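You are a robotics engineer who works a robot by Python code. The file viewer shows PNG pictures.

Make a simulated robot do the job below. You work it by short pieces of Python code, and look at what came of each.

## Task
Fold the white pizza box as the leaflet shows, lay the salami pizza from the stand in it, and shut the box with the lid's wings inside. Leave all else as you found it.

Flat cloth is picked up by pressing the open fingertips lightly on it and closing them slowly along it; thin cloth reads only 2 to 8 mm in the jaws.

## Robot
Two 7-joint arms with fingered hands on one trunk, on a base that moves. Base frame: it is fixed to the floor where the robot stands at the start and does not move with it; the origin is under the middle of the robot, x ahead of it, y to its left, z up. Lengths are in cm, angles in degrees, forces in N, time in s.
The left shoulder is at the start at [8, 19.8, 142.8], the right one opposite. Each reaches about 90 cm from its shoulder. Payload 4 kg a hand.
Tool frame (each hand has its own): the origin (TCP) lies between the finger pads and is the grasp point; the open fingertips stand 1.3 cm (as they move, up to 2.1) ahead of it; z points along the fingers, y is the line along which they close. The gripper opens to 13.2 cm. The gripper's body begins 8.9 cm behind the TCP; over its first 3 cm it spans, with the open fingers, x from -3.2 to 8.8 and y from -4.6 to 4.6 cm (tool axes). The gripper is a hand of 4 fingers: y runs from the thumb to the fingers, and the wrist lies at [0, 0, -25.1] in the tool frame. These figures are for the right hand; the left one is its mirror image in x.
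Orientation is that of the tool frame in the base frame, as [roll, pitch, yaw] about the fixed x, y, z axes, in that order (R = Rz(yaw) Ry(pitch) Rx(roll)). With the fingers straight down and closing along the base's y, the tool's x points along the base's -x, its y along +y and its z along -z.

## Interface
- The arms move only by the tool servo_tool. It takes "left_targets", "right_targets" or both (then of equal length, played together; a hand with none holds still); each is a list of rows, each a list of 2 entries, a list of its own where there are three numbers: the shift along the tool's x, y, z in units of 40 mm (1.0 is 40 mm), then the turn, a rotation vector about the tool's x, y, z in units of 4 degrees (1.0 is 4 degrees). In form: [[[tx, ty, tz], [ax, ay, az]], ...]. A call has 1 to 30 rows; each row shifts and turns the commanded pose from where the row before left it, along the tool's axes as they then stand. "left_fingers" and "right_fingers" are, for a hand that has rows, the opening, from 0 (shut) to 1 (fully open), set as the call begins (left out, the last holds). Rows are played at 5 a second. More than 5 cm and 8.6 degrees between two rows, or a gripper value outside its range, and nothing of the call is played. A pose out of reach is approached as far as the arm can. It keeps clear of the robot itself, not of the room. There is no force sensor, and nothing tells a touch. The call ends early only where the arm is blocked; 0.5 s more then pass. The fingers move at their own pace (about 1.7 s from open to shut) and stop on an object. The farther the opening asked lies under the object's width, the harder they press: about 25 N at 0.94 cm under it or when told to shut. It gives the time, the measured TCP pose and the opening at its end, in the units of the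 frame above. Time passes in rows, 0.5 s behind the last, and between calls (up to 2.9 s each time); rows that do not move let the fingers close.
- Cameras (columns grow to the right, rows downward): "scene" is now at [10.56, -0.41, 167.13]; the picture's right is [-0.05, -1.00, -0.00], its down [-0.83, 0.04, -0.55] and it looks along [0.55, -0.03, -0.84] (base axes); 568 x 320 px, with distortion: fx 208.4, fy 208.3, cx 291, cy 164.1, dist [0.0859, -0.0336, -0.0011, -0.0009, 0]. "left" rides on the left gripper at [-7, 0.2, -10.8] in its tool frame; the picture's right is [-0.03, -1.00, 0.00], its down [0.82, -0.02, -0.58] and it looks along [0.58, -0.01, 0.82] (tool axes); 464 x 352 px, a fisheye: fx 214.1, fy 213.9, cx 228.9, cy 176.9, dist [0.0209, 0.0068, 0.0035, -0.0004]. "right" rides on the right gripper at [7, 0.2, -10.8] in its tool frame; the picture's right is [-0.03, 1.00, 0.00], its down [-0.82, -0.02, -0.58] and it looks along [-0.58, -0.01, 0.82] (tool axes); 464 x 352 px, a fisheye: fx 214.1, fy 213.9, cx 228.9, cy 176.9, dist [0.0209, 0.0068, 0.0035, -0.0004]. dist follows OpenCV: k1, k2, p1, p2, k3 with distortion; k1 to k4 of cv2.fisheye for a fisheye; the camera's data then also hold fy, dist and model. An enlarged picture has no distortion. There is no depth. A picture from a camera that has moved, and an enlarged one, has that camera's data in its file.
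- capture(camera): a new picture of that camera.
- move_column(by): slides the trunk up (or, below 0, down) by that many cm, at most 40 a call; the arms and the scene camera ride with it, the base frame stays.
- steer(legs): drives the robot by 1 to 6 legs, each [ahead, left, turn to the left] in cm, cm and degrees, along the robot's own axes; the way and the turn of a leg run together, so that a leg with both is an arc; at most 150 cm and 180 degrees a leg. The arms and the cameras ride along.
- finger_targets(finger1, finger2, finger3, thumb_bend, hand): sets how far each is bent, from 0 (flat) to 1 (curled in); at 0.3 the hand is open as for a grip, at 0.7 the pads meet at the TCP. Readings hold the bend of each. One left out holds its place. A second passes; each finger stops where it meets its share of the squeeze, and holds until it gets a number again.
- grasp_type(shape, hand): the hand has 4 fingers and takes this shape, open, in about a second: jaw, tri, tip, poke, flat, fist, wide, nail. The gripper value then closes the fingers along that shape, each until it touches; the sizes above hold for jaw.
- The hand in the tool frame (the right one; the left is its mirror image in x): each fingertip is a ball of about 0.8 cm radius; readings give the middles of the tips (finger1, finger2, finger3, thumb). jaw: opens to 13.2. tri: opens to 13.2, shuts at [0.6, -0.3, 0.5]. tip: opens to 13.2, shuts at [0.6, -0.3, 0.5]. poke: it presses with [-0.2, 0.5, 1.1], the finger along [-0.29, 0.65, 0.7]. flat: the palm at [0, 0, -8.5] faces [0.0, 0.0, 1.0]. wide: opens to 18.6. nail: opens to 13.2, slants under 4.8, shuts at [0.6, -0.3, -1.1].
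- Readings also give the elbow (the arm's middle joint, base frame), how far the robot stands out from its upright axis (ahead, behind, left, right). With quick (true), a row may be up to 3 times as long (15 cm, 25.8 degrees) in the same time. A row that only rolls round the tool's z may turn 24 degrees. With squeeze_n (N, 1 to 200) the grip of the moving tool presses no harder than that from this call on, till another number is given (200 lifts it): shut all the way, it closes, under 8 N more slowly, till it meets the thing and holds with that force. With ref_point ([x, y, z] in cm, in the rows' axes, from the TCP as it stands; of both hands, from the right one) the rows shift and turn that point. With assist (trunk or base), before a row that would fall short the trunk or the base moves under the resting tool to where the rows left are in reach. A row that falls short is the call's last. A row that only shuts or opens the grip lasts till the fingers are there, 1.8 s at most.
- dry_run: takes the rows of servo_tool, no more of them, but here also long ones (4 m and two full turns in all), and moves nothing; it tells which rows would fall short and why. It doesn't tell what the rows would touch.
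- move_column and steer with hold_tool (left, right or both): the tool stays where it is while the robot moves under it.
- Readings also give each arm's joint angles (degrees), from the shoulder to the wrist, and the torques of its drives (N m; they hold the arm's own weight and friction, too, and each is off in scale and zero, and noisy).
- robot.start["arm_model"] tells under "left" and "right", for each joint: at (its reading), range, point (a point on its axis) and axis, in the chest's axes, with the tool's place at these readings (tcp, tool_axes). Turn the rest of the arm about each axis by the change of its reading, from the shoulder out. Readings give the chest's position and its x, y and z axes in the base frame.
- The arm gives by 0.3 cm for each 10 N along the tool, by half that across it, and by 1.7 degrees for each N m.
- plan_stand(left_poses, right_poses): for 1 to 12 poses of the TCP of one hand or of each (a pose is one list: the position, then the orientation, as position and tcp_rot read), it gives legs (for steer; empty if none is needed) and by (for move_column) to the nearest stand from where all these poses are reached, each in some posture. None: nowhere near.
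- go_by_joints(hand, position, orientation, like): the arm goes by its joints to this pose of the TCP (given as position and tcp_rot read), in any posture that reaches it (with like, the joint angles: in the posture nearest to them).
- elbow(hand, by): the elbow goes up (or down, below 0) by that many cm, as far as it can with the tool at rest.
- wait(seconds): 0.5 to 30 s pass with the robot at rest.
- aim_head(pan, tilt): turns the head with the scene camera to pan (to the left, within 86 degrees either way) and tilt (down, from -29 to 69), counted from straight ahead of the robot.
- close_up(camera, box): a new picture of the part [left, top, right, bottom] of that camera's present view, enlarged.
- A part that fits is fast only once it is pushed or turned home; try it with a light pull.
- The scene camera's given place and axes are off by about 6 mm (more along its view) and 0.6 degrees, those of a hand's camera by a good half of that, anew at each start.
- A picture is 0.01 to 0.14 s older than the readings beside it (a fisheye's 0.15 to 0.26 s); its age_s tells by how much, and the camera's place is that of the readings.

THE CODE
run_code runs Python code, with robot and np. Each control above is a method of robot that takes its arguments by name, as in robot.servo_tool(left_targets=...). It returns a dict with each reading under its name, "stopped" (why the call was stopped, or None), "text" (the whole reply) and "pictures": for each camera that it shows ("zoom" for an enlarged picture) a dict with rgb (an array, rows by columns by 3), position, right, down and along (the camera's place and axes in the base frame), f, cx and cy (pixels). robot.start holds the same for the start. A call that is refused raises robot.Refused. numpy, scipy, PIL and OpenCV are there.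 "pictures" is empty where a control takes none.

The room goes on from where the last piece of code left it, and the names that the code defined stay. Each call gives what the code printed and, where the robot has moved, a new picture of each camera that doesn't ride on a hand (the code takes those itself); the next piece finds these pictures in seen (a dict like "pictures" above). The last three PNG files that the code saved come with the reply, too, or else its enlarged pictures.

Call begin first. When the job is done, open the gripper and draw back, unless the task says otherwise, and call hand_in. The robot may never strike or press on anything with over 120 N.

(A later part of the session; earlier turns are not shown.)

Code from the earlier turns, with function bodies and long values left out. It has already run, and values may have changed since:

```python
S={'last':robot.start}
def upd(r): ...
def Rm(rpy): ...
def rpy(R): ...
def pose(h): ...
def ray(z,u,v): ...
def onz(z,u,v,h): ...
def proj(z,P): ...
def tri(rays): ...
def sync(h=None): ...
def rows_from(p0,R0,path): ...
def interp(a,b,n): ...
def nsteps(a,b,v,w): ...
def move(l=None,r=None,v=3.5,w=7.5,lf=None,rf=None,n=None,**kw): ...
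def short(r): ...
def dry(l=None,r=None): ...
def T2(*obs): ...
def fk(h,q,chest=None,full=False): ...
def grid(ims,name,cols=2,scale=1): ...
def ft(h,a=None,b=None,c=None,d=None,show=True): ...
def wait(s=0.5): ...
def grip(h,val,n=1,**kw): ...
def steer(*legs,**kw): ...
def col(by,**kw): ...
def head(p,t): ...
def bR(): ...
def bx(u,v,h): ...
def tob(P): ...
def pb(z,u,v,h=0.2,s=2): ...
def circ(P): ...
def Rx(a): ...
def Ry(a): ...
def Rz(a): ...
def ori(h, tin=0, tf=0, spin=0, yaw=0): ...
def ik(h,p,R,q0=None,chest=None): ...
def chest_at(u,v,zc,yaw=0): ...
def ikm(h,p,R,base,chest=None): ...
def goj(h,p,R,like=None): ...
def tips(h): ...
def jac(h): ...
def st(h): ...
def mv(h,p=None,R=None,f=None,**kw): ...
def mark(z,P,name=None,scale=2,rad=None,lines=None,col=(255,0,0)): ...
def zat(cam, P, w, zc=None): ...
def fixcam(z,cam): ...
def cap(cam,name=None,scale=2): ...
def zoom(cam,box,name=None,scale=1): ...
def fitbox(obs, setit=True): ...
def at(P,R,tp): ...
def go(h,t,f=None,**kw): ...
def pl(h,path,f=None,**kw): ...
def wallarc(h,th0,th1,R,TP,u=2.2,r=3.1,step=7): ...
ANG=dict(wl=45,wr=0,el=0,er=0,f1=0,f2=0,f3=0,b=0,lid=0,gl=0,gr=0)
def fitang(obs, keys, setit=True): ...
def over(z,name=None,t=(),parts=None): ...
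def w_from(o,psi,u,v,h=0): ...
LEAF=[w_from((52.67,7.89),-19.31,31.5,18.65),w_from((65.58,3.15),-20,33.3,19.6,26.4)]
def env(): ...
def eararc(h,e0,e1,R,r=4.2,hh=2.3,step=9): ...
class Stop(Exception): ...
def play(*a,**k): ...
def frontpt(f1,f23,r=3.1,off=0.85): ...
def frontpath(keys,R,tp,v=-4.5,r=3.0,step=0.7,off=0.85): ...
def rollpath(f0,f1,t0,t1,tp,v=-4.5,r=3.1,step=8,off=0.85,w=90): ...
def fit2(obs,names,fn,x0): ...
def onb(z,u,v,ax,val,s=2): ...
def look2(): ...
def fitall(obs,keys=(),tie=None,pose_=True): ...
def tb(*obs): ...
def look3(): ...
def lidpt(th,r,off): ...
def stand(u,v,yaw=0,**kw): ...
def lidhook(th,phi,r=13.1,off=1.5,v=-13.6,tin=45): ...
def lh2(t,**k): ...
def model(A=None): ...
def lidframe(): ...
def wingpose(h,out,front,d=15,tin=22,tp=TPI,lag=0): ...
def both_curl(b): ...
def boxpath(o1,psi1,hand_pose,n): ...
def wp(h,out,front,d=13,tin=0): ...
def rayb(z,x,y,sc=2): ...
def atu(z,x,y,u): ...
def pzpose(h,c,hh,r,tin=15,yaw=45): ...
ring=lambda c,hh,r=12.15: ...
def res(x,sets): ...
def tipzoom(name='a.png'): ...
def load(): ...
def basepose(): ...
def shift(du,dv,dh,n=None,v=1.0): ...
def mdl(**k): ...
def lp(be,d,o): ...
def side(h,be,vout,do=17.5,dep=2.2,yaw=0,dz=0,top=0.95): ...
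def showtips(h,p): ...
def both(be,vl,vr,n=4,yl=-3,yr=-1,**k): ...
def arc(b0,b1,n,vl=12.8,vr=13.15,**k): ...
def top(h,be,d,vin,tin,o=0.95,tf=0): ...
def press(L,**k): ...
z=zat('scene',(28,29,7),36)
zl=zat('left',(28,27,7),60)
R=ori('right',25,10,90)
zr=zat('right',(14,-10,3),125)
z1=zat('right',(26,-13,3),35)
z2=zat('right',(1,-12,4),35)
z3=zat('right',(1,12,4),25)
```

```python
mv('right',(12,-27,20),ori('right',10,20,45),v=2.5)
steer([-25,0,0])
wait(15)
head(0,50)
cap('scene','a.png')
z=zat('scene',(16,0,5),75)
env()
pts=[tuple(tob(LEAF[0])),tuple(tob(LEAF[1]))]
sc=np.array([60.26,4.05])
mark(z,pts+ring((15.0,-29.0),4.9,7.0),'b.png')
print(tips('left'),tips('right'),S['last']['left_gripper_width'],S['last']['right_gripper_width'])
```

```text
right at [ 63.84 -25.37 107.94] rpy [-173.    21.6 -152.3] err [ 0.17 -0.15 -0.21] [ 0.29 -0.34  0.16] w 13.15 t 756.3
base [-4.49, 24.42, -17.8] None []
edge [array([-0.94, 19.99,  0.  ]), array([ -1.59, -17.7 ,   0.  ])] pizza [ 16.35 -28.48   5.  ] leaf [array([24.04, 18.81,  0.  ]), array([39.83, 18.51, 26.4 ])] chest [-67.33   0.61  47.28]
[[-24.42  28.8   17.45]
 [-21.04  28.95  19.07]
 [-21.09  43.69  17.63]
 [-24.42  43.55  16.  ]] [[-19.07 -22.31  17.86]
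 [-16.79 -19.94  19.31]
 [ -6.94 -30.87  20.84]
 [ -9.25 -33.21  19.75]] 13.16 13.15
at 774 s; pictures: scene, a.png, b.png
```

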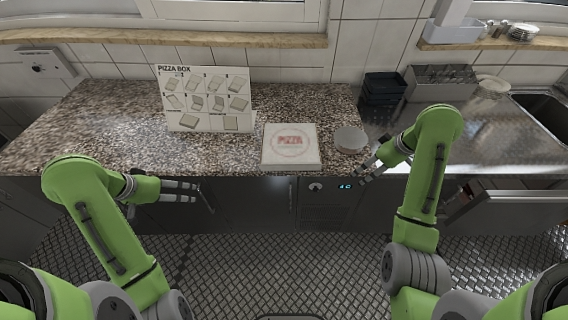

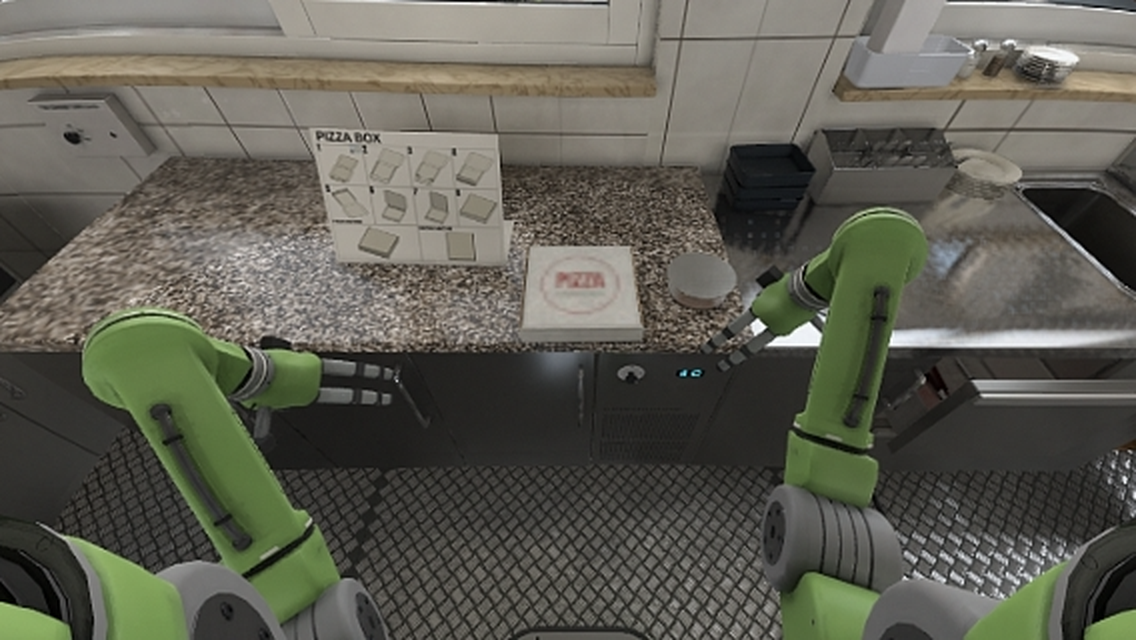

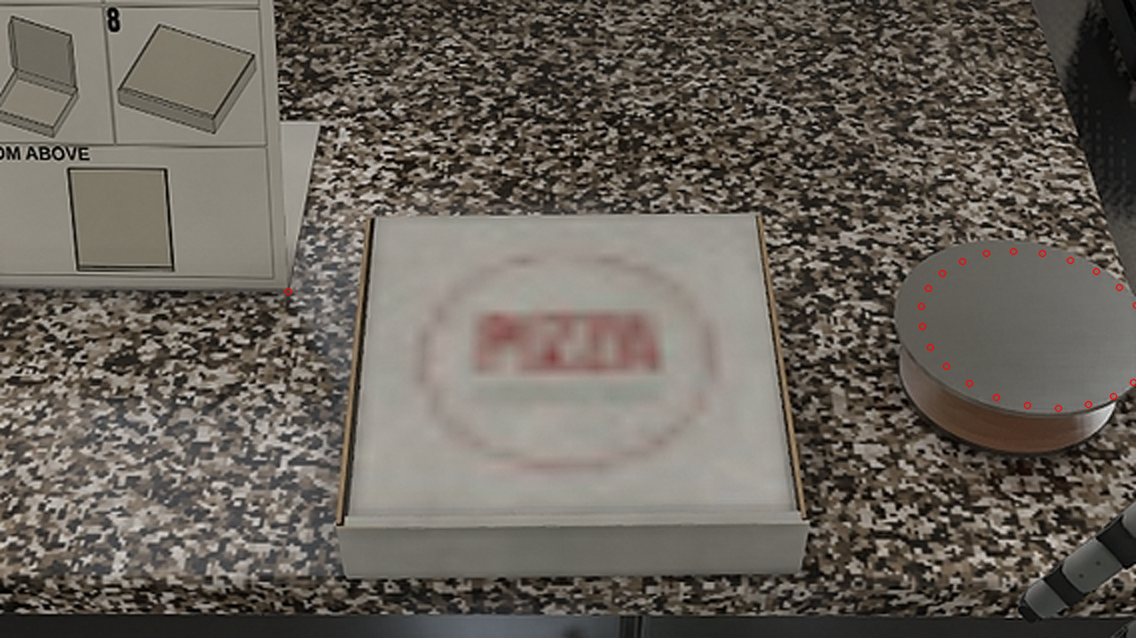

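```python
from PIL import Image
im=robot.start['pictures']['scene']['rgb']
Image.fromarray(im).resize((1136,640),Image.LANCZOS).save('a.png')
```

```text
at 774 s; pictures: a.png
```

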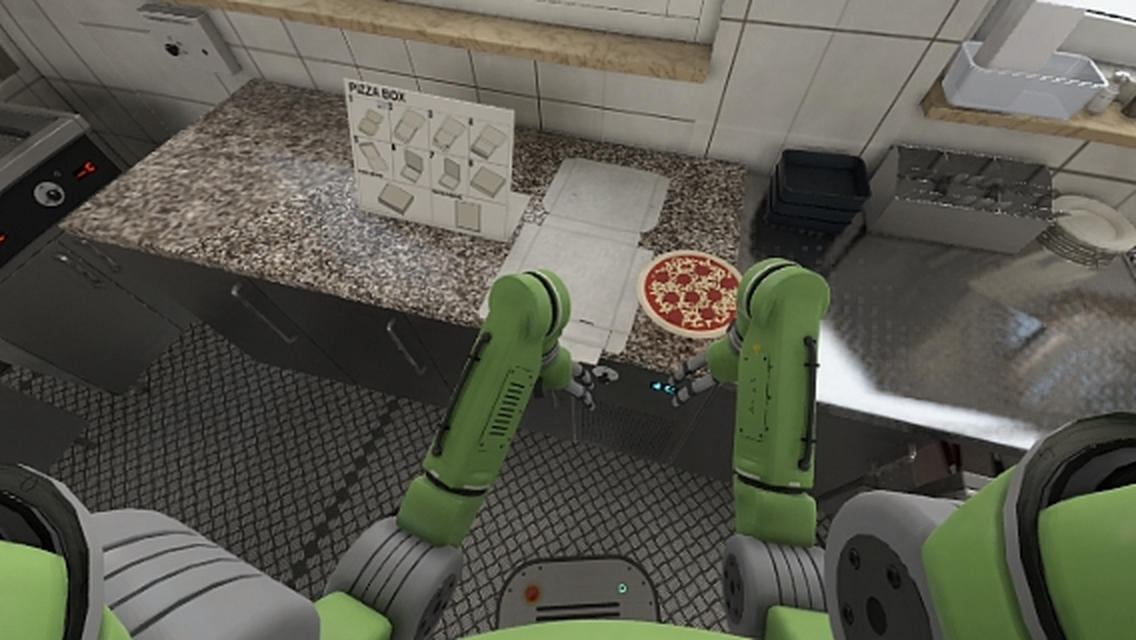

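Request:
hand_in()

```text
Handed in.
```

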